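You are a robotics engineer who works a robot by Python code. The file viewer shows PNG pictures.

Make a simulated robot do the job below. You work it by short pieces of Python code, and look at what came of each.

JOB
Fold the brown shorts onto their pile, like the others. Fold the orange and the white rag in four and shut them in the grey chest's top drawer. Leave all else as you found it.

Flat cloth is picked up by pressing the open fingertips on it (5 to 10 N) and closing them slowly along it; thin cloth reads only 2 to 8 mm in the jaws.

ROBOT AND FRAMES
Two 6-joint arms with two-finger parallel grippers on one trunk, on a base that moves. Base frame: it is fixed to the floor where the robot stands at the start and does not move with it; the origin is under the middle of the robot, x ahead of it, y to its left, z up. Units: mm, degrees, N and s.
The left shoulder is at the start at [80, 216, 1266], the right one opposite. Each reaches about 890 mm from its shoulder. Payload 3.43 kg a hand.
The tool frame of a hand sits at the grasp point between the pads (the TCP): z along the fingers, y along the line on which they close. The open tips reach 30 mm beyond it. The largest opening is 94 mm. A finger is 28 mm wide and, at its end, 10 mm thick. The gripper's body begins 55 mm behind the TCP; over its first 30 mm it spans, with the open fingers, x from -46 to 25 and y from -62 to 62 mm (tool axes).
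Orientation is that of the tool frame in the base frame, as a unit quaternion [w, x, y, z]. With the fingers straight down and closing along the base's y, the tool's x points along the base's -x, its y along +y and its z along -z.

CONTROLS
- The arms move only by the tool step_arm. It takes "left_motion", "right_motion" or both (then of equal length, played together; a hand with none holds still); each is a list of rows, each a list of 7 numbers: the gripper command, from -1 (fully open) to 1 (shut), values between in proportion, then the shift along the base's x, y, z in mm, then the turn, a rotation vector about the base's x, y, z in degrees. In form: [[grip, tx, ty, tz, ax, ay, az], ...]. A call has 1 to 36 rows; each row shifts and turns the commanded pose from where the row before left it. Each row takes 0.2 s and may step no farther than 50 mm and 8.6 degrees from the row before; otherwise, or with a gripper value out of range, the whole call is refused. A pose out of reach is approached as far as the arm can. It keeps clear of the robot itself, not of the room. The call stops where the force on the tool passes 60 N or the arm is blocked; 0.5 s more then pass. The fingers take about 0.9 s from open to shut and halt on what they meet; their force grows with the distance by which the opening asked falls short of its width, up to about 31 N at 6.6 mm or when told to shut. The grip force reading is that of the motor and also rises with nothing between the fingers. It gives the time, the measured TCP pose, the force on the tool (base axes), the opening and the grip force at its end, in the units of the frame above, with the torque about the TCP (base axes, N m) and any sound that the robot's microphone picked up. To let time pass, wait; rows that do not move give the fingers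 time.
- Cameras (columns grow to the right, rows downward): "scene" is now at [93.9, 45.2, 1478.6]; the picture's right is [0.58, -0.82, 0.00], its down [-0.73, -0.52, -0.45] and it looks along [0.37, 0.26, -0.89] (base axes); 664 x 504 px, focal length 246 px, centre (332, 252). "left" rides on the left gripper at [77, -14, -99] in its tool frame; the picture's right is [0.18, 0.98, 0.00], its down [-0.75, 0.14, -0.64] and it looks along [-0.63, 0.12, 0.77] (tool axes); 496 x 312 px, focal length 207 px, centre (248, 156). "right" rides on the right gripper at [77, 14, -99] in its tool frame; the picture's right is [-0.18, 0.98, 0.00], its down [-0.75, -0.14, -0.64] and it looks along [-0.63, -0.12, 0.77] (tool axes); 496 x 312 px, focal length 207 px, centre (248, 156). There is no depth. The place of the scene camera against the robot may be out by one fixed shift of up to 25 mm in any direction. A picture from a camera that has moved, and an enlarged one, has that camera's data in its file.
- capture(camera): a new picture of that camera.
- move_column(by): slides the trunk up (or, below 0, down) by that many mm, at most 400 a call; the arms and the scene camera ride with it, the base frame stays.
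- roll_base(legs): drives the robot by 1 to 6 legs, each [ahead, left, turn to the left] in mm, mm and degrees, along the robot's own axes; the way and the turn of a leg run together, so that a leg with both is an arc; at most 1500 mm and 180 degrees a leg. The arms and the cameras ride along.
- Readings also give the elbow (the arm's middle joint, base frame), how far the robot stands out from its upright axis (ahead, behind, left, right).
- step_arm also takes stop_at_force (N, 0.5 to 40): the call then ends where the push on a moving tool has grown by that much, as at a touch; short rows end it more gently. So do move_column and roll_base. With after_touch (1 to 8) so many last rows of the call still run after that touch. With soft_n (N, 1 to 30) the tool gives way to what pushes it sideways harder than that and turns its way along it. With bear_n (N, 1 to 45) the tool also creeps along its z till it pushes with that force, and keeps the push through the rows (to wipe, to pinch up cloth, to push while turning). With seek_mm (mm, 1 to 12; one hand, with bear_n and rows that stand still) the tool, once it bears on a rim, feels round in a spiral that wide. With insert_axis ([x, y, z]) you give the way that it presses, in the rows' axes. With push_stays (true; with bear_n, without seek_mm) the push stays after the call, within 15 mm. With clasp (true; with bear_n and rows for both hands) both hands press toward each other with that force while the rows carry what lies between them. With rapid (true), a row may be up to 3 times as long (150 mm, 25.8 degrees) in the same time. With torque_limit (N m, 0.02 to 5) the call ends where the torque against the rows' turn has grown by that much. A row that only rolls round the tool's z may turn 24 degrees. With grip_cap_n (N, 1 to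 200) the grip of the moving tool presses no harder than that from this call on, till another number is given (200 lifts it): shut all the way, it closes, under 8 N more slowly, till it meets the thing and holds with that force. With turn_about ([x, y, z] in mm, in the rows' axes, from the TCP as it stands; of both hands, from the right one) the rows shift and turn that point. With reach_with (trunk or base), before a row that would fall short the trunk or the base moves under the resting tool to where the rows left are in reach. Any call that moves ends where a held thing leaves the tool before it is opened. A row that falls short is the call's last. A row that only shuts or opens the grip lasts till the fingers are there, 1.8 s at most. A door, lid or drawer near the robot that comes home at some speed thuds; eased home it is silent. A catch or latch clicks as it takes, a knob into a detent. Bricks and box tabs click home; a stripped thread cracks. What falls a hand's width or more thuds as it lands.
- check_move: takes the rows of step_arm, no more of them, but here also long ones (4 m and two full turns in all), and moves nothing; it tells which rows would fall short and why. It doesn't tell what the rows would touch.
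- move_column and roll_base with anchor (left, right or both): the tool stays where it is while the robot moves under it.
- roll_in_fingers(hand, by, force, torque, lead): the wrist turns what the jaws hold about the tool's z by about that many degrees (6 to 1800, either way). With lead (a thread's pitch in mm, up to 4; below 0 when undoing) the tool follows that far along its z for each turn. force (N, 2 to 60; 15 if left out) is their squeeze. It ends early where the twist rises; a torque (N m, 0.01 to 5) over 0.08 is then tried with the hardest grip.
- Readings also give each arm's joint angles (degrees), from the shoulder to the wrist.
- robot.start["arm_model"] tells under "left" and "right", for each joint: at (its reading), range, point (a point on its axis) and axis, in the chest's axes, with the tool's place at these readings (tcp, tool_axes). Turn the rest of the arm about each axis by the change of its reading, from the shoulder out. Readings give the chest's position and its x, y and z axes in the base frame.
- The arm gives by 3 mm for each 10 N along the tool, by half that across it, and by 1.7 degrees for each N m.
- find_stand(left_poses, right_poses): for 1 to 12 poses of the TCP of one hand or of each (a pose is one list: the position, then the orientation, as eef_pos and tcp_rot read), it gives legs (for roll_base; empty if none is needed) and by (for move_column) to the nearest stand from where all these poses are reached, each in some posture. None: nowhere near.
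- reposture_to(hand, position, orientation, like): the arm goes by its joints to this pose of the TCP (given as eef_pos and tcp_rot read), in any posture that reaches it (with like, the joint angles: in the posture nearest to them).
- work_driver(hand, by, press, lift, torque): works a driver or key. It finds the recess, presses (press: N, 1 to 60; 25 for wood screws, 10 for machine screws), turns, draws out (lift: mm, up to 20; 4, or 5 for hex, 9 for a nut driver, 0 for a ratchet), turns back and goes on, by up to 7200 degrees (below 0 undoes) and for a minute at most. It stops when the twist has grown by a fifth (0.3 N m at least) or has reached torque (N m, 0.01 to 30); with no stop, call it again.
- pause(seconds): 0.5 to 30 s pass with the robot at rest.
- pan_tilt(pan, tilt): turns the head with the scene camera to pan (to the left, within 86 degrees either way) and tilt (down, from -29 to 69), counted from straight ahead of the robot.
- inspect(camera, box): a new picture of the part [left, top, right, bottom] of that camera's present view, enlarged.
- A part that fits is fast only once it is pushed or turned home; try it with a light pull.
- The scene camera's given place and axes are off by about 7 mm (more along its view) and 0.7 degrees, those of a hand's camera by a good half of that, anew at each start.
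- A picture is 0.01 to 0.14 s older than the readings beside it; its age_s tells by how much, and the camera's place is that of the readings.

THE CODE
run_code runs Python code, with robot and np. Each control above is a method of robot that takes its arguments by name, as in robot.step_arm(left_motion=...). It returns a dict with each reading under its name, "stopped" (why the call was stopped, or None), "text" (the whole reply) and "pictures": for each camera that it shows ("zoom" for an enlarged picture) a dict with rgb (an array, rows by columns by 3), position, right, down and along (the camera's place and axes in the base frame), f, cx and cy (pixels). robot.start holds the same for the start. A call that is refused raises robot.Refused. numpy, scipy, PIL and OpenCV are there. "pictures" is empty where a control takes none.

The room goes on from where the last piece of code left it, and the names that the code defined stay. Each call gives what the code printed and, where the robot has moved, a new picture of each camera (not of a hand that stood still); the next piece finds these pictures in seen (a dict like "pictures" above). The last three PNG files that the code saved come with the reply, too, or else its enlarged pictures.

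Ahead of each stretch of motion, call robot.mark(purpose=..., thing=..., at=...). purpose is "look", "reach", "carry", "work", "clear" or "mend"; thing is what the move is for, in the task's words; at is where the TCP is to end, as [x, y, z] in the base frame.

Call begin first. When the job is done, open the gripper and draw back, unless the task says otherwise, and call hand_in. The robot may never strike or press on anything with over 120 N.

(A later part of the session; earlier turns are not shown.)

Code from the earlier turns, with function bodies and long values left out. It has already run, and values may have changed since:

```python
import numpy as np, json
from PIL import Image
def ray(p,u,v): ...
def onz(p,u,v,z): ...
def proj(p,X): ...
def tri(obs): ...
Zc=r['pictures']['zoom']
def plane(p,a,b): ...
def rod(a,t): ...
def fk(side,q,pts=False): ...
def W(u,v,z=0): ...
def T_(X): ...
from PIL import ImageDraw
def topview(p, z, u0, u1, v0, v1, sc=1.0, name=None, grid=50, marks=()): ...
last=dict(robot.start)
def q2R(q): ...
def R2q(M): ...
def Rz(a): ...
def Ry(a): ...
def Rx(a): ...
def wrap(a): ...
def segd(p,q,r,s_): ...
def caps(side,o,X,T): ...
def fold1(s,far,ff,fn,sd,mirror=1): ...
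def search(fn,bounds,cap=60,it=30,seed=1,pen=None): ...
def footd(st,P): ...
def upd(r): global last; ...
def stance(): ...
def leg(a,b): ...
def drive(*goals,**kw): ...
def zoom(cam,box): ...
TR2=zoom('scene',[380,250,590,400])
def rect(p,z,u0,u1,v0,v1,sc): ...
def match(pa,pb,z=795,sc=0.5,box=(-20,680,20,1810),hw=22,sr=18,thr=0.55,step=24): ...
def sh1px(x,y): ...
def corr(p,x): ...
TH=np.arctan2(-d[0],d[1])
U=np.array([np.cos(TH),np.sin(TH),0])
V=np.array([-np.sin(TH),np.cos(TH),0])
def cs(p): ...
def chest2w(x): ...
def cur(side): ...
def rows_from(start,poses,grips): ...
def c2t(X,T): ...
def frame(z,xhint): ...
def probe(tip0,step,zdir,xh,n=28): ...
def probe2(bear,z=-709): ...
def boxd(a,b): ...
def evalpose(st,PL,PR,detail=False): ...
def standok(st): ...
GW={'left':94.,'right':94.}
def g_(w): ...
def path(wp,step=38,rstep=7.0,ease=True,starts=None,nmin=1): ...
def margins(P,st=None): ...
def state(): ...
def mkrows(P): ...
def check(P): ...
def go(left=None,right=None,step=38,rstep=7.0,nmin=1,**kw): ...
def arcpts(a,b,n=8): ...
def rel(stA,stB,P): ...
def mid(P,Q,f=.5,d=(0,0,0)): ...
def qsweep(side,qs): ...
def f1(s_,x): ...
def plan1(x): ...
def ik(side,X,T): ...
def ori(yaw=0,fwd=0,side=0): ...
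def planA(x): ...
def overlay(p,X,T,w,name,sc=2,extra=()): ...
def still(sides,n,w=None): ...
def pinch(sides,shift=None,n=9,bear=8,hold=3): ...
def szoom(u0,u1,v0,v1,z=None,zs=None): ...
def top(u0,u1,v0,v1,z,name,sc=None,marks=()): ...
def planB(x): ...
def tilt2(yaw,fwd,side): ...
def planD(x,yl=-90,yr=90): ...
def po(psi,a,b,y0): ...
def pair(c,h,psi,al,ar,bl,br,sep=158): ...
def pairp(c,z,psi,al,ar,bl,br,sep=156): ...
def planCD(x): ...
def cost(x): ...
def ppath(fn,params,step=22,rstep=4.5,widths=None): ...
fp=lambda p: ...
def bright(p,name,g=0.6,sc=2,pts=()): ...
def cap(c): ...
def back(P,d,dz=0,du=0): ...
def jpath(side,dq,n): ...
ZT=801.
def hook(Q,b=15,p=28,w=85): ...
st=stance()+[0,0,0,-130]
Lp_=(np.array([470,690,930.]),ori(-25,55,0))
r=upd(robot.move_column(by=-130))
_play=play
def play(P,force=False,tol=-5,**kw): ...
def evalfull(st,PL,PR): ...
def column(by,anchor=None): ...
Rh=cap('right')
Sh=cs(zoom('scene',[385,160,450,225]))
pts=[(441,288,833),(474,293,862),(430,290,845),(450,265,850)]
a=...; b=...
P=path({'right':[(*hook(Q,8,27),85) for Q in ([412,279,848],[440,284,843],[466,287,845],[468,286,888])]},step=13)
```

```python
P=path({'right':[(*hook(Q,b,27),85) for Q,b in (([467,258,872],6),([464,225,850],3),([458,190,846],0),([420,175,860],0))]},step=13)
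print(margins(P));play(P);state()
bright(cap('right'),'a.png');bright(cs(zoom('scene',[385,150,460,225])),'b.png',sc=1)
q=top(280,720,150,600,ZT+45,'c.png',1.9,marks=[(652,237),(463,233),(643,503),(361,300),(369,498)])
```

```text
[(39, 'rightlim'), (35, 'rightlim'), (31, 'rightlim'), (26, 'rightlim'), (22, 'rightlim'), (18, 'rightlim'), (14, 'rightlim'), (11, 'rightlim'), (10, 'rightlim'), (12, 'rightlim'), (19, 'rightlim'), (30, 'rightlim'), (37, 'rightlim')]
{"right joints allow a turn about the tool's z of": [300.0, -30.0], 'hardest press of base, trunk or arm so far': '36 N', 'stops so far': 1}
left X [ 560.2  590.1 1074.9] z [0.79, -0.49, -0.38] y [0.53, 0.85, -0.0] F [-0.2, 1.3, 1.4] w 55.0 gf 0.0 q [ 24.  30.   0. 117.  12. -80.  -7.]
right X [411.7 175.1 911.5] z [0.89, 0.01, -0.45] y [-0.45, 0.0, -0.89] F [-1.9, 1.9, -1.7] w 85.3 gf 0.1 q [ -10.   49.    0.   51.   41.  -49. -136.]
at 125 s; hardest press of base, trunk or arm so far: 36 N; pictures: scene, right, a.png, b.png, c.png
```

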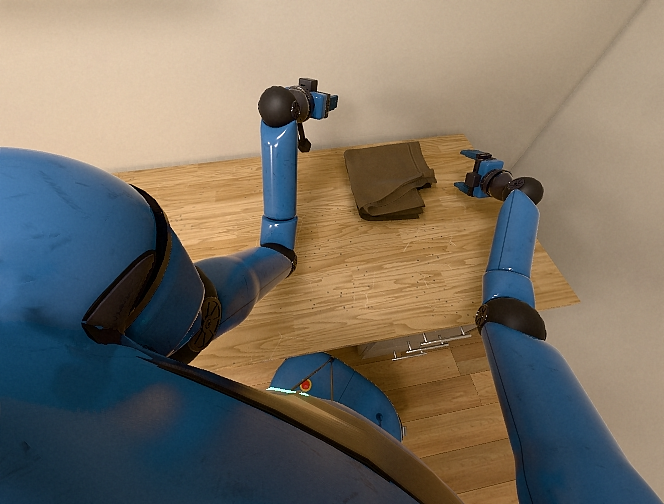

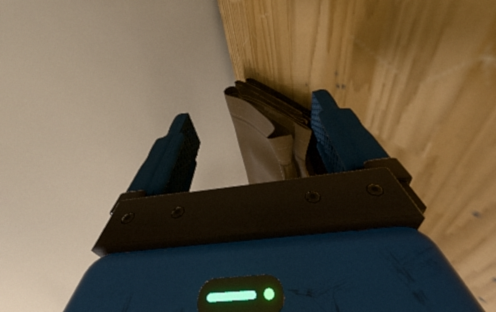

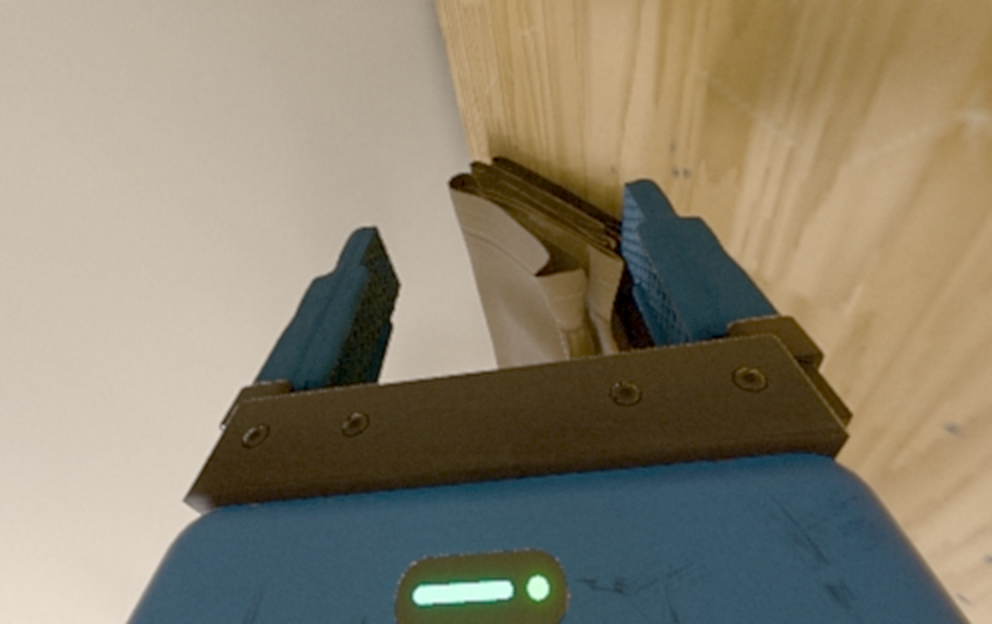

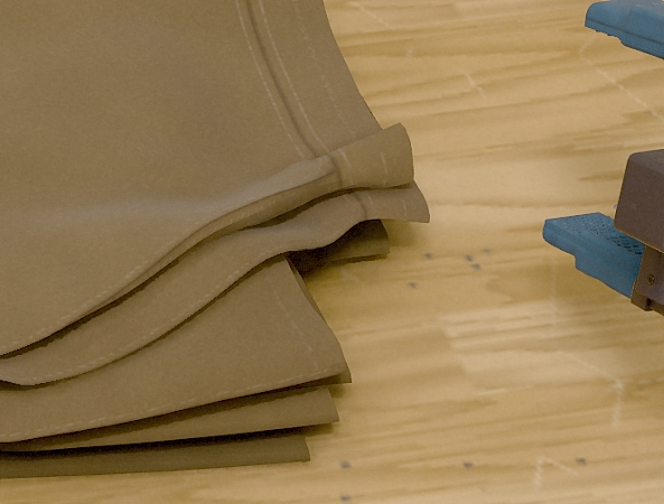

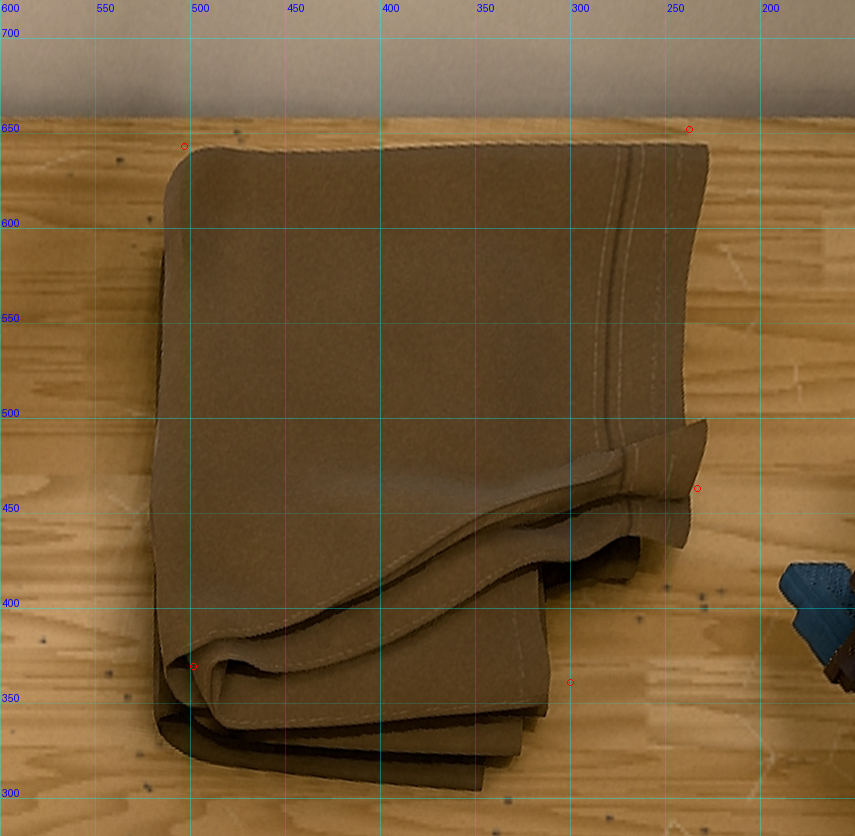

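```python
SE=np.array([-720,500,0,stance()[3]])
b=(np.array([190,270,965.]),hook([0,0,0],-25,22)[1])
P=path({'right':[(*mid(cur('right'),b,.4,(0,-10,15)),70),(*b,45)]});print(margins(P))
st0=stance()
for p in arcpts(st0,SE): print(p,round(standok(p)),rel(st0,p,cur('left'))[0],rel(st0,p,b)[0])
robot.mark(purpose='reach',thing="the grey chest's top drawer handle",at=list(W(-20,293,610)))
play(P)
r=drive(SE)
r=upd(robot.pan_tilt(pan=-12,tilt=52));state()
```

```text
[(49, 'lefttable'), (49, 'lefttable'), (47, 'righttable'), (27, 'righttable'), (10, 'righttable'), (-4, 'righttable'), (-9, 'righttable')]
[-272.   717.1  -37.5 1199.2] 66 [ 497.1  655.9 1074.9] [158.4 302.7 965. ]
[-343.3  704.8  -32.1 1199.2] 120 [ 428.1  715.6 1074.9] [123.8 332.4 965. ]
[-413.2  685.9  -26.8 1199.2] 174 [ 353.9  768.6 1074.9] [ 86.6 358.6 965. ]
[-480.9  660.5  -21.4 1199.2] 228 [ 275.   814.4 1074.9] [ 47.2 381.3 965. ]
[-546.1  629.   -16.1 1199.2] 282 [ 192.2  852.7 1074.9] [  5.8 400.2 965. ]
[-608.   591.5  -10.7 1199.2] 329 [ 106.2  883.1 1074.9] [-37.2 415.2 965. ]
[-666.1  548.3   -5.4 1199.2] 372 [  17.8  905.3 1074.9] [-81.4 426.1 965. ]
[-720.   500.     0.  1199.2] 415 [ -72.4  919.2 1074.9] [-126.4  432.9  965. ]
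NOT RUN, model margins: [(49, 'lefttable'), (49, 'lefttable'), (47, 'righttable'), (27, 'righttable'), (10, 'righttable'), (-4, 'righttable'), (-9, 'righttable')]
Traceback (most recent call last):
  File "code70", line 8, in <module>
    play(P)
    ~~~~^^^
  File "code67", line 6, in play
    if bad and not force: print('NOT RUN, model margins:',ms);raise RuntimeError('margin')
                                                              ^^^^^^^^^^^^^^^^^^^^^^^^^^^^
RuntimeError: margin
at 125 s; hardest press of base, trunk or arm so far: 36 N; pictures: none, as the robot has not moved
```

```python
ROOM={'table':(np.array([0,0,765.]),np.array([717,1795,801.])),'chest':(np.array([-10,85,0.]),np.array([600,495,720.])),'wall':(np.array([735,-500,0.]),np.array([900,3000,2500.]))}
_ev=evalpose
def evalpose(st,PL,PR,detail=False):
    m=_ev(st,PL,PR,True);Rb=Rz(st[2]);c=np.array([st[0],st[1],st[3]])
    for side,P in (('left',PL),('right',PR)):
        if P is None or side+'q' not in m: continue
        X=Rb.T@(np.array(P[0],float)-c);T=Rb.T@P[1];o=ik(side,X,T)[0];sh,el,w=[c+Rb@a for a in o[2:5]];d=[]
        for a,b,rr in ((sh,el,55),(el,w,55)):
            Q=a+(b-a)*np.linspace(0,1,9)[:,None]
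            d+=[np.linalg.norm(np.maximum(np.maximum(lo-Q,Q-hi),0),axis=1).min()-rr for lo,hi in ROOM.values()]
        m[side+'table']=min(d)
    return m if detail else min(v for k,v in m.items() if not k.endswith('q'))
def column(by,anchor=None):
    st=stance()+[0,0,0,by];Ps=[(cur(s_)[0]+[0,0,0 if anchor in(s_,'both') else by],cur(s_)[1]) for s_ in('left','right')]
    m=evalpose(st,*Ps,True)
    if min(m.get('lefttable',-99),m.get('righttable',-99))<25: print(m);raise RuntimeError('elbow')
    r=upd(robot.move_column(by=float(by),**({'anchor':anchor} if anchor else {})));print('column',r['stopped'],stance());return r
_drive=drive
def drive(*goals,**kw):
    a=st0=stance();worst=[];an=kw.get('anchor')
    for g in goals:
        for p in arcpts(a,np.r_[g[:3],a[3]]):
            Ps=[cur(s_) if an in(s_,'both') else rel(st0,p,cur(s_)) for s_ in('left','right')];m=evalpose(p,*Ps,True)
            worst.append((standok(p)+15,m.get('lefttable',-99)-20,m.get('righttable',-99)-20))
        a=np.r_[g[:3],a[3]]
    if np.min(worst)<0: print(np.round(worst));raise RuntimeError('drive')
    return _drive(*goals,**kw)
b=(np.array([345,150,975.]),hook([0,0,0],-18,22)[1])
P=path({'right':[(*b,45)]});print(margins(P))
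robot.mark(purpose='reach',thing="the grey chest's top drawer handle",at=list(W(-20,293,610)))
play(P)
r=drive(SE)
r=upd(robot.pan_tilt(pan=-12,tilt=52));state()
```

```text
[(49, 'lefttable'), (49, 'lefttable'), (49, 'lefttable')]
{"right joints allow a turn about the tool's z of": [280.0, -60.0], 'hardest press of base, trunk or arm so far': '36 N', 'stops so far': 1}
legs [[-412. -407.   43.]] stopped None stance [-722.6  500.    -0.1 1199.2] [-343.9, 432.8, 6.7] [-343.6, 432.8, 1199.2] [830.0, 390.0, 460.0, 370.0]
left X [ -73.4  918.4 1074.9] z [0.91, 0.17, -0.38] y [-0.19, 0.98, -0.0] F [0.2, 1.4, 2.1] w 55.0 gf 0.1 q [ 24.  30.   0. 117.  12. -80.  -7.]
right X [ 67.4 449.3 975.3] z [0.84, 0.38, -0.38] y [-0.34, -0.15, -0.93] F [-1.5, -0.4, -3.1] w 45.4 gf 0.0 q [  -9.   37.    0.   82.   18.  -53. -107.]
at 131 s; hardest press of base, trunk or arm so far: 36 N; pictures: scene, right, left
```

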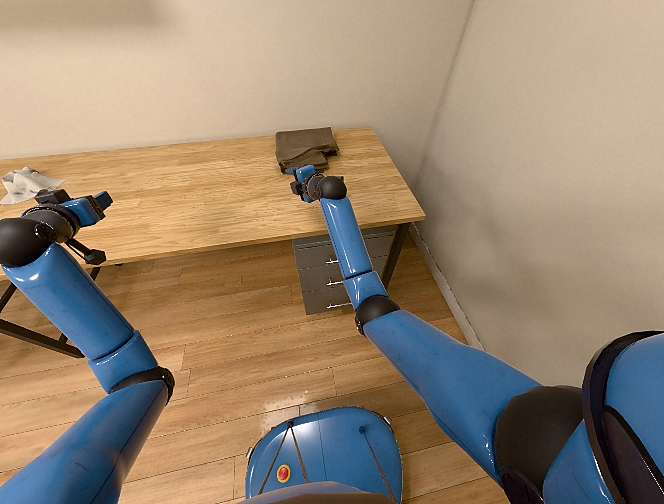

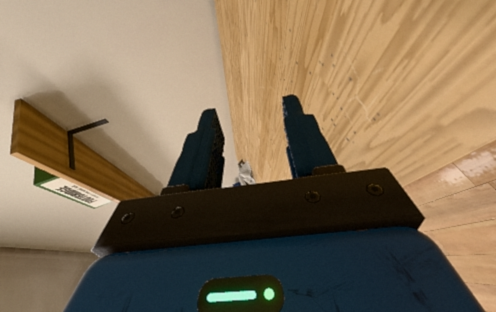

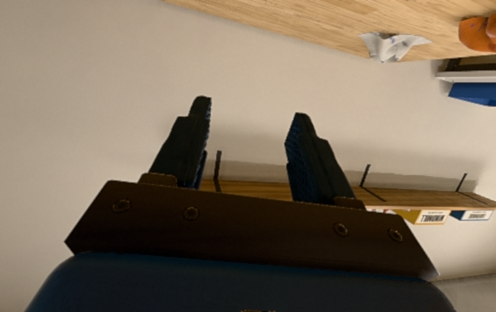

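```python
ZE=cs(zoom('scene',[285,225,410,320]));Image.fromarray(ZE['rgb']).resize((1328,1008),Image.LANCZOS).save('a.png')
for n,o in (('low end',[(cs(TR2),364,343),(cs(Zc),303,224)]),('mid low',[(cs(TR2),298,378),(cs(Zc),298,287)]),('post foot low',[(cs(TR2),334,314),(cs(Zc),302,186)]),('post foot hi',[(cs(TR2),236,316),(cs(Zc),186,126)])):
    X,e=tri(o);print(n,T_(X),e)
```

```text
low end [-10.2 210.3 613.1] [array([-0.1, -1.1]), array([-0.8,  1.2])]
mid low [-10.5 211.  435.2] [array([ 0. , -0.3]), array([-0.2,  0.3])]
post foot low [ 26.3 230.3 607.4] [array([0. , 0.1]), array([ 0. , -0.1])]
post foot hi [ 26.8 357.9 607.6] [array([ 0., -0.]), array([-0.1,  0. ])]
at 131 s; hardest press of base, trunk or arm so far: 36 N; pictures: a.png
```

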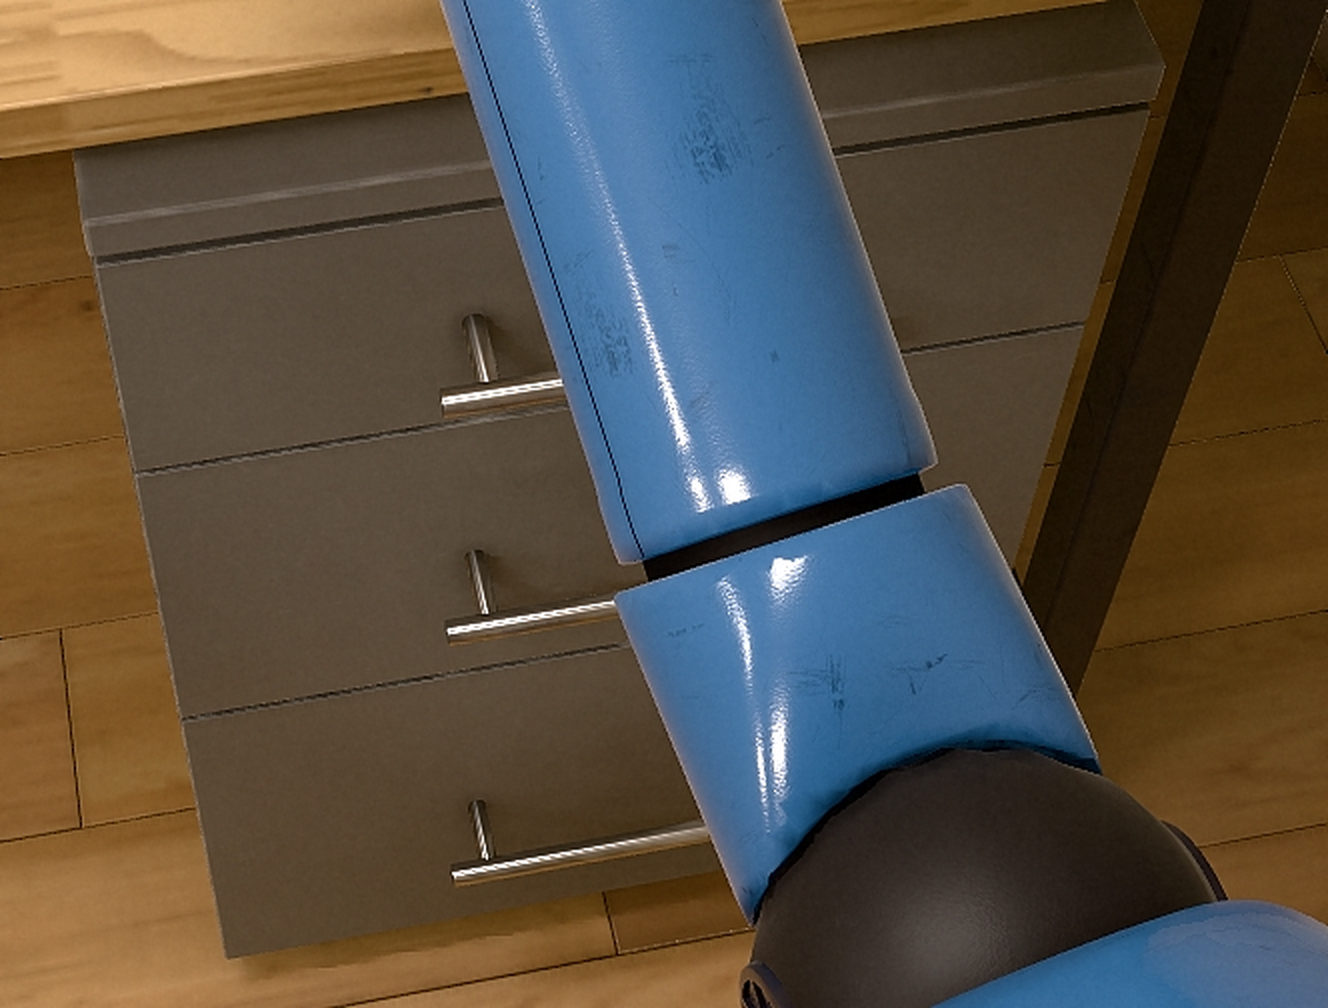

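```python
def onu(p,x,y,u):
    o,d=ray(p,x,y);o_=T_(o);d_=np.array([d@U,d@V,d[2]]);return o_+d_*(u-o_[0])/d_[0]
X,e=tri([(cs(TR2),230,345),(ZE,221,201)]);print('hi end',T_(X),e)
X,e=tri([(cs(TR2),236,316),(ZE,237,162),(cs(Zc),186,126)]);print('post',T_(X),e)
for n,(x,y) in dict(topL=(97,266),topR=(1148,110),botL=(136,472),botR=(1083,325),capL=(85,222),capR=(1163,68),floorL=(227,958)).items(): print(n,onu(ZE,x/2,y/2,27))
HB=np.array([-10,294,609.]);Th=hook([0,0,0],0,20)[1]
for dz in (0,-30,-50):
    st=stance()+[0,0,0,dz]
    for du in (-70,0,-150,-330): print(dz,du,evalfull(st,None,(HB-10*Th[:,2]+[du,0,0],Th)))
```

```text
hi end [ -8.2 376.6 605.8] [array([-0.1,  0.1]), array([ 0.2, -0.3])]
post [ 26.7 357.7 607. ] [array([0.1, 0.2]), array([-0.4, -0.7]), array([0.1, 0.5])]
topL [ 27.  500.3 677.6]
topR [ 27.   87.4 677.4]
botL [ 27.  500.3 539.9]
botR [ 27.   87.7 537.5]
capL [ 27.  501.6 703.8]
capR [ 27.   86.3 701.4]
floorL [ 27.  500.9  50.4]
0 -70 {'rightlim': np.float64(54.0), 'rightq': array([  -2.,    8.,    0.,   58.,   20.,    4., -109.])}
0 0 {'rightlim': np.float64(12.0), 'rightq': array([ -1.,  24.,   0.,  34.,   5.,  12., -95.])}
0 -150 {'rightbody': np.float64(48.0), 'rightq': array([  -2.,   -6.,    0.,   74.,   45.,    3., -134.])}
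0 -330 {'rightbody': np.float64(48.0), 'rightq': array([  -5.,  -31.,    0.,   92.,   28.,   11., -116.])}
-30 -70 {'rightq': array([ -2.,   5.,   0.,  68., -25.,  -3., -64.])}
-30 0 {'rightlim': np.float64(34.0), 'rightq': array([  -1.,   19.,    0.,   49.,   26.,    3., -116.])}
-30 -150 {'rightbody': np.float64(48.0), 'rightq': array([ -2.,  -8.,   0.,  82., -24.,  -4., -66.])}
-30 -330 {'rightbody': np.float64(48.0), 'rightq': array([  -5.,  -34.,    0.,  100.,   48.,    7., -136.])}
-50 -70 {'rightbody': np.float64(59.0), 'rightq': array([ -2.,   4.,   0.,  74., -11.,  -7., -78.])}
-50 0 {'rightlim': np.float64(49.0), 'rightq': array([ -1.,  16.,   0.,  56., -23.,  -3., -67.])}
-50 -150 {'rightbody': np.float64(48.0), 'rightq': array([ -2.,  -9.,   0.,  87., -13.,  -8., -77.])}
-50 -330 {'rightlim': np.float64(28.0), 'rightbody': np.float64(49.0), 'rightq': array([  -5.,  -36.,    0.,  104.,   74.,    5., -163.])}
at 131 s; hardest press of base, trunk or arm so far: 36 N; pictures: none, as the robot has not moved
```

```python
ROOM['chest']=(np.array([20,85,0.]),np.array([600,502,704.]))
HB=np.array([-9.5,294,607.]);Th=hook([0,0,0],0,40)[1]
for du in (0,-150,-250,-350): print(du,evalfull(stance(),None,(HB-14*Th[:,2]+[du,0,0],Th)))
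pre=HB-62*Th[:,2]
P=path({'right':[([-90,400,925],hook([0,0,0],18,28)[1],42),([-125,330,780],hook([0,0,0],6,38)[1],40),(pre,Th,38)]})
print(margins(P));play(P);state()
Rk=cap('right');bright(Rk,'a.png',pts=[HB,HB+[0,84,0],HB+[0,-84,0],(27,230,607),(27,358,607)])
```

```text
0 {'rightlim': np.float64(36.0), 'rightq': array([ -1.,  23.,   0.,  50.,  -2., -22., -87.])}
-150 {'rightbody': np.float64(47.0), 'rightq': array([ -2.,  -5.,   0.,  85.,  -3., -31., -87.])}
-250 {'rightbody': np.float64(49.0), 'rightq': array([ -3., -20.,   0.,  99.,  -4., -29., -85.])}
-350 {'rightbody': np.float64(48.0), 'rightq': array([ -5., -35.,   0., 107.,  -9., -23., -79.])}
[(89, 'leftlim'), (89, 'leftlim'), (89, 'leftlim'), (89, 'leftlim'), (82, 'rightbody'), (71, 'rightbody'), (61, 'rightbody'), (54, 'rightbody'), (51, 'rightbody'), (51, 'rightbody'), (54, 'rightbody'), (64, 'rightbody'), (82, 'rightbody'), (84, 'rightlim')]
{"right joints allow a turn about the tool's z of": [260.0, -80.0], 'hardest press of base, trunk or arm so far': '36 N', 'stops so far': 1}
left X [ -73.4  918.3 1075. ] z [0.91, 0.17, -0.38] y [-0.19, 0.98, -0.0] F [0.0, 1.5, 2.5] w 55.0 gf 0.0 q [ 24.  30.   0. 117.  12. -80.  -7.]
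right X [-57.3 293.7 646.5] z [0.77, 0.0, -0.64] y [-0.64, 0.0, -0.77] F [-1.6, 0.2, -2.4] w 39.4 gf 0.0 q [ -1.  13.   0.  70.  -1. -33. -88.]
at 134 s; hardest press of base, trunk or arm so far: 36 N; pictures: scene, right, a.png
```

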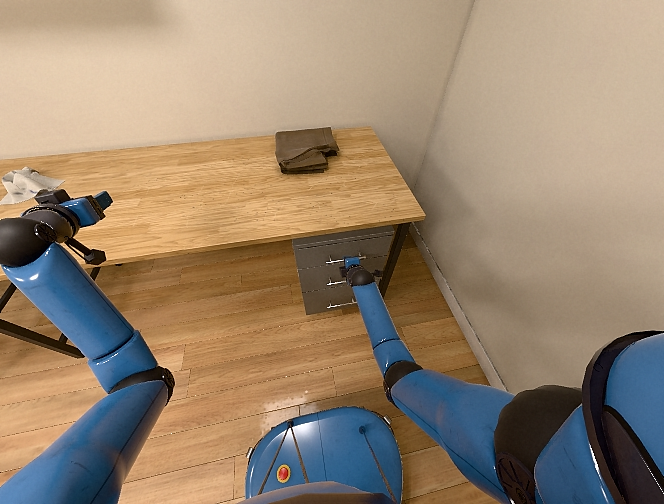

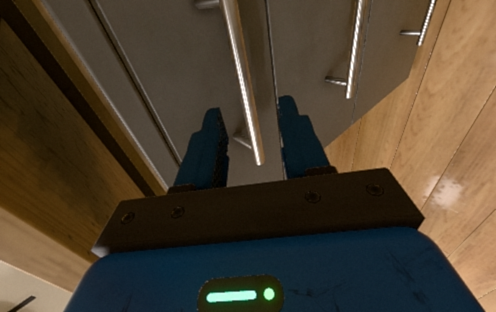

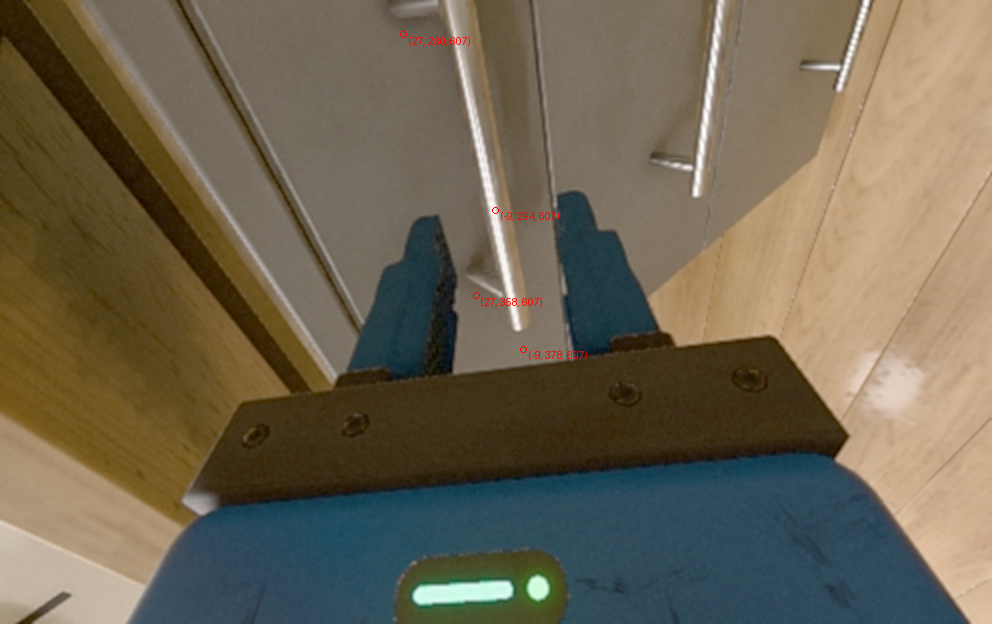

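```python
for side,nm in (('right','a.png'),('left','b.png')):
    zz=zoom(side,[175,80,335,180]);X,T=cur(side);w=last[side+'_gripper_width']
    I=Image.fromarray((255*(zz['rgb']/255.)**.5).astype(np.uint8)).resize((zz['rgb'].shape[1]*2,zz['rgb'].shape[0]*2),Image.LANCZOS);d=ImageDraw.Draw(I)
    for sg in(1,-1):
        for zt in (30,):
            pts=[tuple(proj(zz,W(*(X+T@[x,sg*y,zt])))*2) for x,y in((-14,w/2),(14,w/2),(14,w/2+10),(-14,w/2+10))];d.polygon(pts,outline='lime')
        for x in (-14,14): d.line([tuple(proj(zz,W(*(X+T@[x,sg*w/2,z])))*2) for z in (30,-30)],fill='red')
    I.save(nm)
print(T_(tri([(Rk,519/2,328/2),(ZE,221,201)])[0]),T_(tri([(Rk,474/2,274/2),(ZE,237,162)])[0]))
```

```text
[ -0.1 374.9 598.2] [ 37.2 354.3 596.3]
at 134 s; hardest press of base, trunk or arm so far: 36 N; pictures: a.png, b.png
```

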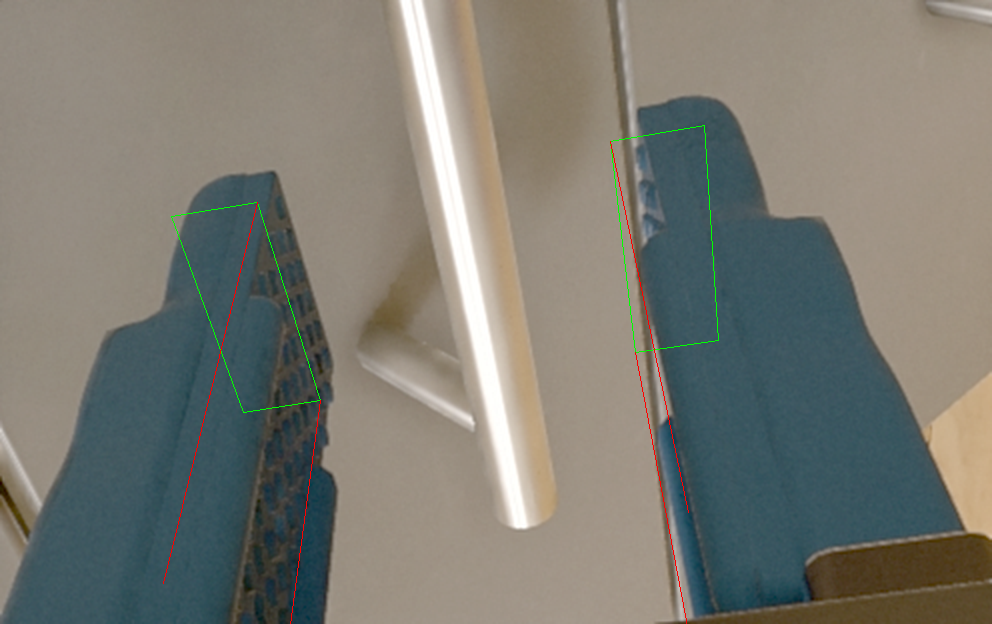

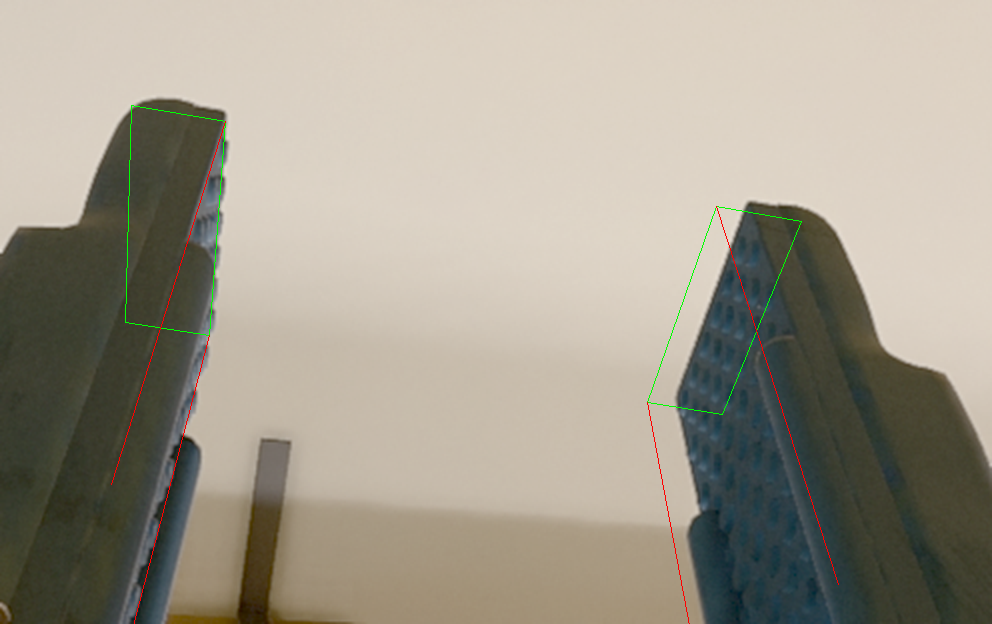

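```python
HC={'right':(-2.3,3.4),'left':(-1.8,0.7)}
def ch(p,side):
    q=dict(p);q['position']=np.array(p['position'])+HC[side][0]*np.array(p['right'])+HC[side][1]*np.array(p['down']);return q
def cap(c): 
    p=robot.capture(camera=c)['pictures'][c]
    if c=='scene': p['head']=np.degrees(TH)+stance()[2];return cs(p)
    return ch(p,c)
def zm(c,box):
    p=zoom(c,box)
    if c=='scene': p['head']=np.degrees(TH)+stance()[2];return cs(p)
    return ch(p,c)
G=HB-11*Th[:,2]+[1,0,-1]
go(right=[(G,Th,32)],step=15)
r=upd(robot.step_arm(right_motion=[[1,0,0,0,0,0,0]]*2));GW['right']=0;state()
robot.mark(purpose='work',thing="the grey chest's top drawer: pull open",at=list(W(*(G+[-300,0,0]))))
Rt=Rz(np.degrees(TH))
r=upd(robot.step_arm(right_motion=[[1,*(Rt@[-d,0,0]),0,0,0] for d in (4,8,12,16)],stop_at_force=30));print(r['stopped']);state()
```

```text
{"right joints allow a turn about the tool's z of": [260.0, -80.0], 'hardest press of base, trunk or arm so far': '36 N', 'stops so far': 1}
left X [ -73.5  918.4 1074.9] z [0.91, 0.17, -0.38] y [-0.19, 0.98, -0.0] F [0.4, 1.5, 1.7] w 55.0 gf 0.0 q [ 24.  30.   0. 117.  12. -80.  -7.]
right X [-15.3 294.1 615.5] z [0.77, -0.0, -0.64] y [-0.64, -0.0, -0.77] F [-0.1, 1.0, 0.6] w 11.8 gf 31.2 q [ -1.  24.   0.  48.  -4. -21. -86.]
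None
left X [ -73.6  918.4 1075. ] z [0.91, 0.17, -0.38] y [-0.19, 0.98, -0.0] F [0.9, 0.7, 1.9] w 55.0 gf 0.1 q [ 24.  30.   0. 117.  12. -80.  -7.]
right X [-55.6 294.2 615.5] z [0.77, -0.01, -0.64] y [-0.64, 0.0, -0.77] F [3.8, 0.8, 3.3] w 11.8 gf 30.6 q [ -2.  15.   0.  61.  -3. -26. -86.]
at 139 s; hardest press of base, trunk or arm so far: 36 N; pictures: scene, right
```

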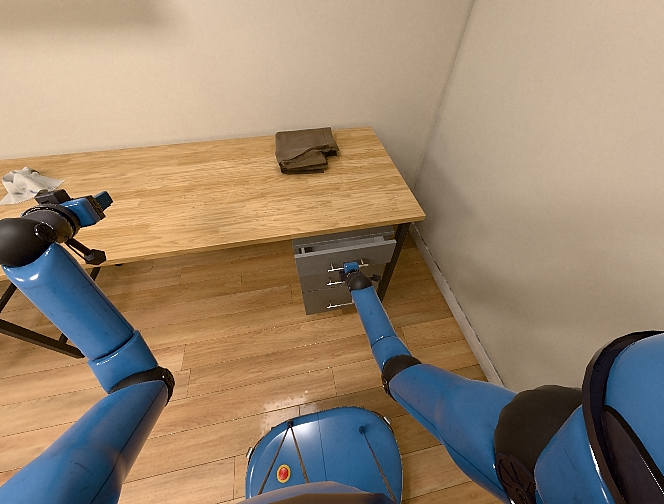

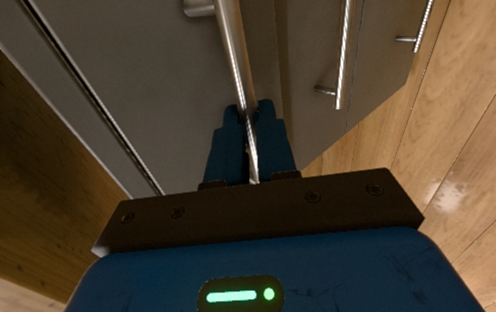

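```python
r=upd(robot.step_arm(right_motion=[[1,*(Rt@[-d,0,0]),0,0,0] for d in (12,20,22,22,22,22,22,18,10)],soft_n=8));print(r['stopped']);state()
if not r['stopped']:
    r=upd(robot.step_arm(right_motion=[[1,*(Rt@[-14,0,0]),0,0,0]]*10,stop_at_force=12));print(r['stopped']);state()
ZE2=zm('scene',[280,220,430,340])
```

```text
None
left X [ -73.6  918.2 1075.1] z [0.91, 0.17, -0.38] y [-0.19, 0.98, -0.0] F [-0.1, 0.8, 1.3] w 55.0 gf 0.1 q [ 24.  30.   0. 117.  12. -80.  -7.]
right X [-225.2  294.3  615.6] z [0.77, -0.01, -0.64] y [-0.64, -0.0, -0.77] F [2.7, -1.4, 4.5] w 11.8 gf 31.2 q [ -3. -13.   0.  93.  -5. -30. -84.]
None
left X [ -73.8  918.9 1075. ] z [0.91, 0.17, -0.38] y [-0.19, 0.98, -0.0] F [0.3, 1.5, 0.9] w 55.0 gf 0.1 q [ 24.  30.   0. 117.  12. -80.  -7.]
right X [-365.3  294.3  615.6] z [0.77, -0.01, -0.64] y [-0.64, -0.0, -0.77] F [2.3, 2.4, 3.6] w 11.8 gf 30.9 q [ -5. -34.   0. 106. -11. -22. -76.]
at 147 s; hardest press of base, trunk or arm so far: 36 N; pictures: scene, right, 288_zoom.png
```

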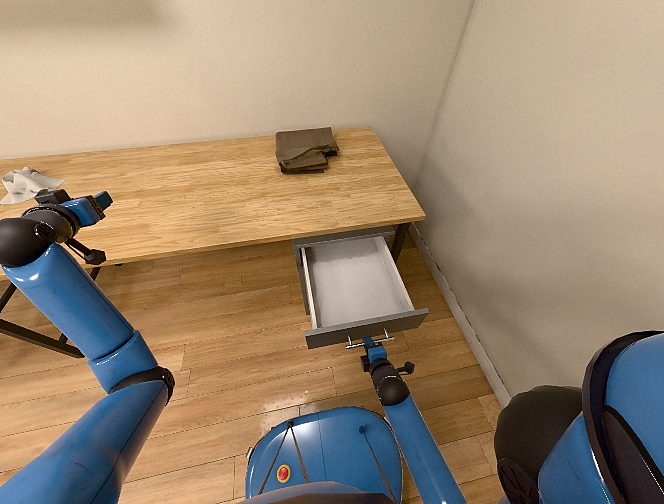

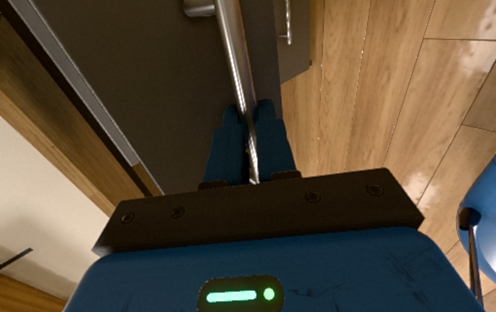

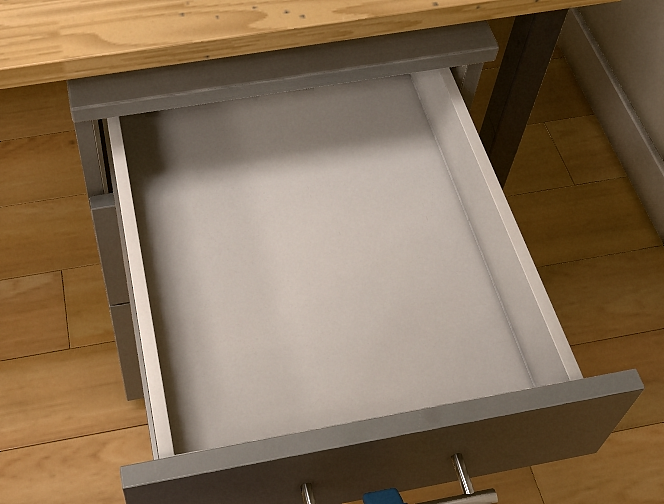

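```python
for n,(x,y),z in (('front top L',(121,466),677),('front top R',(637,369),677)): print(n,T_(onz(ZE2,x,y,z)))
for z in (640,650,660): print(z,[T_(onz(ZE2,x,y,z)) for x,y in ((120,117),(173,455),(442,69),(570,380))])
for z in (545,555,565): print(z,[T_(onz(ZE2,x,y,z)) for x,y in ((412,75),(535,386))])
ROOM['drawer']=(np.array([-325,85,535.]),np.array([30,502,678.]))
robot.mark(purpose='clear',thing="the grey chest's top drawer handle",at=list(W(-400,230,800)))
r_=cur('right');st=stance()
rdL=c2t([350,330,-400],ori(0,35));rdR=c2t([350,-330,-400],ori(0,35))
P=path({'left':[(*mid(cur('left'),rdL,.1),55),(*mid(cur('left'),rdL,.25),55),(*mid(cur('left'),rdL,.65),55),(*rdL,55)],
        'right':[(back(r_,8),r_[1],38),(back(r_,52),r_[1],42),(np.array([-405,235,740.]),mid(r_,rdR,.5)[1],50),(*rdR,55)]})
P={k:([cur(k)]*2+v[0],np.r_[v[1][0] if k=='left' else 25,v[1][0] if k=='left' else 36,np.maximum(v[1],38)]) for k,v in P.items()}
print(margins(P));play(P);state()
robot.mark(purpose='reach',thing='the orange rag',at=list(W(150,1520,900)))
column(210)
r=upd(robot.pan_tilt(pan=12,tilt=62))
r=drive((-235,1400,0));state()
```

```text
front top L [-304.3  500.   677. ]
front top R [-305.    85.3  677. ]
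640 [array([ 61.2, 457.8, 640. ]), array([-289.3,  459.7,  640. ]), array([ 61.6, 121.8, 640. ]), array([-289.5,  125.6,  640. ])]
650 [array([ 53. , 457.9, 650. ]), array([-293.1,  459.9,  650. ]), array([ 53.4, 126.2, 650. ]), array([-293.3,  129.9,  650. ])]
660 [array([ 44.8, 458.1, 660. ]), array([-296.9,  460.1,  660. ]), array([ 45.2, 130.6, 660. ]), array([-297.1,  134.2,  660. ])]
545 [array([137.2, 117.1, 545. ]), array([-252.6,  118.6,  545. ])]
555 [array([129. , 121.1, 555. ]), array([-256.4,  122.5,  555. ])]
565 [array([120.8, 125.1, 565. ]), array([-260.3,  126.5,  565. ])]
[(47, 'rightbody'), (47, 'rightbody'), (47, 'rightbody'), (49, 'rightbody'), (46, 'rightbody'), (46, 'rightbody'), (41, 'leftlim'), (36, 'leftlim'), (20, 'rightbody'), (-24, 'rightbody'), (-62, 'rightbody'), (-86, 'rightbody'), (-99, 'rightbody'), (-101, 'rightbody'), (-93, 'rightbody'), (-79, 'rightbody'), (-59, 'rightbody'), (-48, 'rightbody')]
NOT RUN, model margins: [(47, 'rightbody'), (47, 'rightbody'), (47, 'rightbody'), (49, 'rightbody'), (46, 'rightbody'), (46, 'rightbody'), (41, 'leftlim'), (36, 'leftlim'), (20, 'rightbody'), (-24, 'rightbody'), (-62, 'rightbody'), (-86, 'rightbody'), (-99, 'rightbody'), (-101, 'rightbody'), (-93, 'rightbody'), (-79, 'rightbody'), (-59, 'rightbody'), (-48, 'rightbody')]
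Traceback (most recent call last):
  File "code78", line 12, in <module>
    print(margins(P));play(P);state()
                      ~~~~^^^
  File "code67", line 6, in play
    if bad and not force: print('NOT RUN, model margins:',ms);raise RuntimeError('margin')
                                                              ^^^^^^^^^^^^^^^^^^^^^^^^^^^^
RuntimeError: margin
at 147 s; hardest press of base, trunk or arm so far: 36 N; pictures: none, as the robot has not moved
```

```python
rdL=c2t([450,300,-420],ori(0,25));rdR=c2t([450,-300,-420],ori(0,25))
P=path({'left':[(*mid(cur('left'),rdL,.1),55),(*mid(cur('left'),rdL,.25),55),(*mid(cur('left'),rdL,.65),55),(*rdL,55)],
        'right':[(back(r_,8),r_[1],38),(back(r_,52),r_[1],42),(np.array([-385,275,745.]),mid(r_,rdR,.4)[1],50),(*rdR,55)]})
P={k:([cur(k)]*2+v[0],np.r_[v[1][0] if k=='left' else 25,v[1][0] if k=='left' else 36,np.maximum(v[1],38)]) for k,v in P.items()}
print(margins(P),[np.round(p[0]) for p in P['right'][0]]);play(P);state()
robot.mark(purpose='reach',thing='the orange rag',at=list(W(150,1520,900)))
column(210)
r=upd(robot.pan_tilt(pan=12,tilt=62))
r=drive((-235,1400,0));state()
```

```text
[(47, 'rightbody'), (47, 'rightbody'), (48, 'rightbody'), (49, 'rightbody'), (45, 'rightbody'), (45, 'rightbody'), (45, 'rightbody'), (47, 'rightbody'), (38, 'rightlim'), (32, 'rightlim'), (29, 'rightlim'), (27, 'rightlim'), (28, 'rightlim'), (31, 'rightlim'), (34, 'rightbody'), (38, 'rightbody'), (44, 'rightbody'), (49, 'rightbody')] [array([-365.,  294.,  616.]), array([-365.,  294.,  616.]), array([-367.,  294.,  617.]), array([-385.,  294.,  629.]), array([-405.,  295.,  652.]), array([-404.,  293.,  673.]), array([-401.,  290.,  696.]), array([-396.,  285.,  717.]), array([-391.,  280.,  735.]), array([-384.,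  275.,  746.]), array([-377.,  268.,  753.]), array([-366.,  261.,  760.]), array([-354.,  252.,  766.]), array([-339.,  242.,  771.]), array([-322.,  231.,  775.]), array([-303.,  219.,  778.]), array([-283.,  207.,  779.]), array([-273.,  200.,  779.])]
{"left joints allow a turn about the tool's z of": [150.0, -180.0], "right joints allow a turn about the tool's z of": [180.0, -150.0], 'hardest press of base, trunk or arm so far': '36 N', 'stops so far': 1}
left X [-271.5  800.2  779. ] z [0.43, -0.0, -0.9] y [-0.0, 1.0, -0.0] F [0.7, 0.3, 2.0] w 55.0 gf 0.1 q [ 17.  -5.   0. 126.   7. -96. -14.]
right X [-274.1  200.1  777.3] z [0.42, 0.01, -0.91] y [-0.0, 1.0, 0.01] F [1.9, -0.9, 2.7] w 55.7 gf 0.0 q [ 17.  -6.   0. 126.   8. -96. -14.]
column None [-721.9  500.4   -0.1 1408.8]
legs [[486. 900.   0.]] stopped None stance [-235.  1401.5   -0.2 1408.8] [28.4, 1388.6, 6.7] [32.2, 1386.4, 1408.8] [480.0, 380.0, 380.0, 350.0]
left X [ 215.7 1700.2  989.1] z [0.43, -0.0, -0.9] y [0.0, 1.0, -0.0] F [-0.3, 1.4, 0.6] w 55.0 gf 0.0 q [ 17.  -5.   0. 126.   7. -96. -14.]
right X [ 212.  1100.4  987.2] z [0.42, 0.01, -0.91] y [0.0, 1.0, 0.01] F [2.7, -1.1, 2.4] w 55.7 gf 0.0 q [ 17.  -6.   0. 126.   8. -96. -15.]
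at 163 s; hardest press of base, trunk or arm so far: 36 N; pictures: scene, right, left
```

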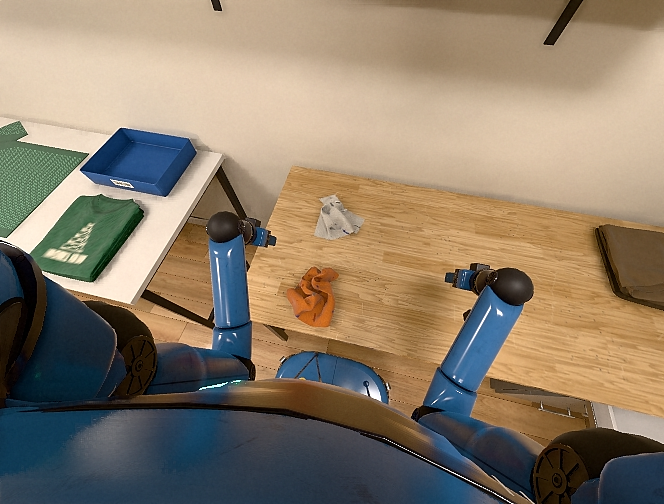

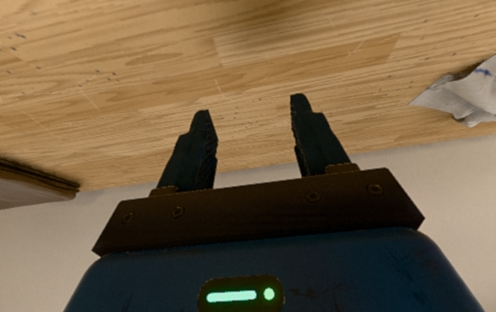

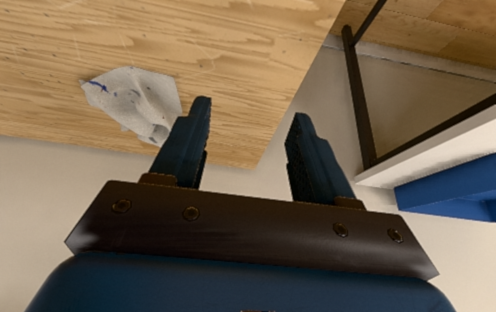

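```python
O1=zm('scene',[268,255,358,335]);W1=zm('scene',[303,185,378,245]);WL1=zm('left',[70,55,200,155]);WR1=zm('right',[396,45,496,140])
bright(O1,'a.png',g=.85);bright(W1,'b.png',g=1.2);bright(WL1,'c.png',g=.9)
```

```text
at 163 s; hardest press of base, trunk or arm so far: 36 N; pictures: a.png, b.png, c.png
```

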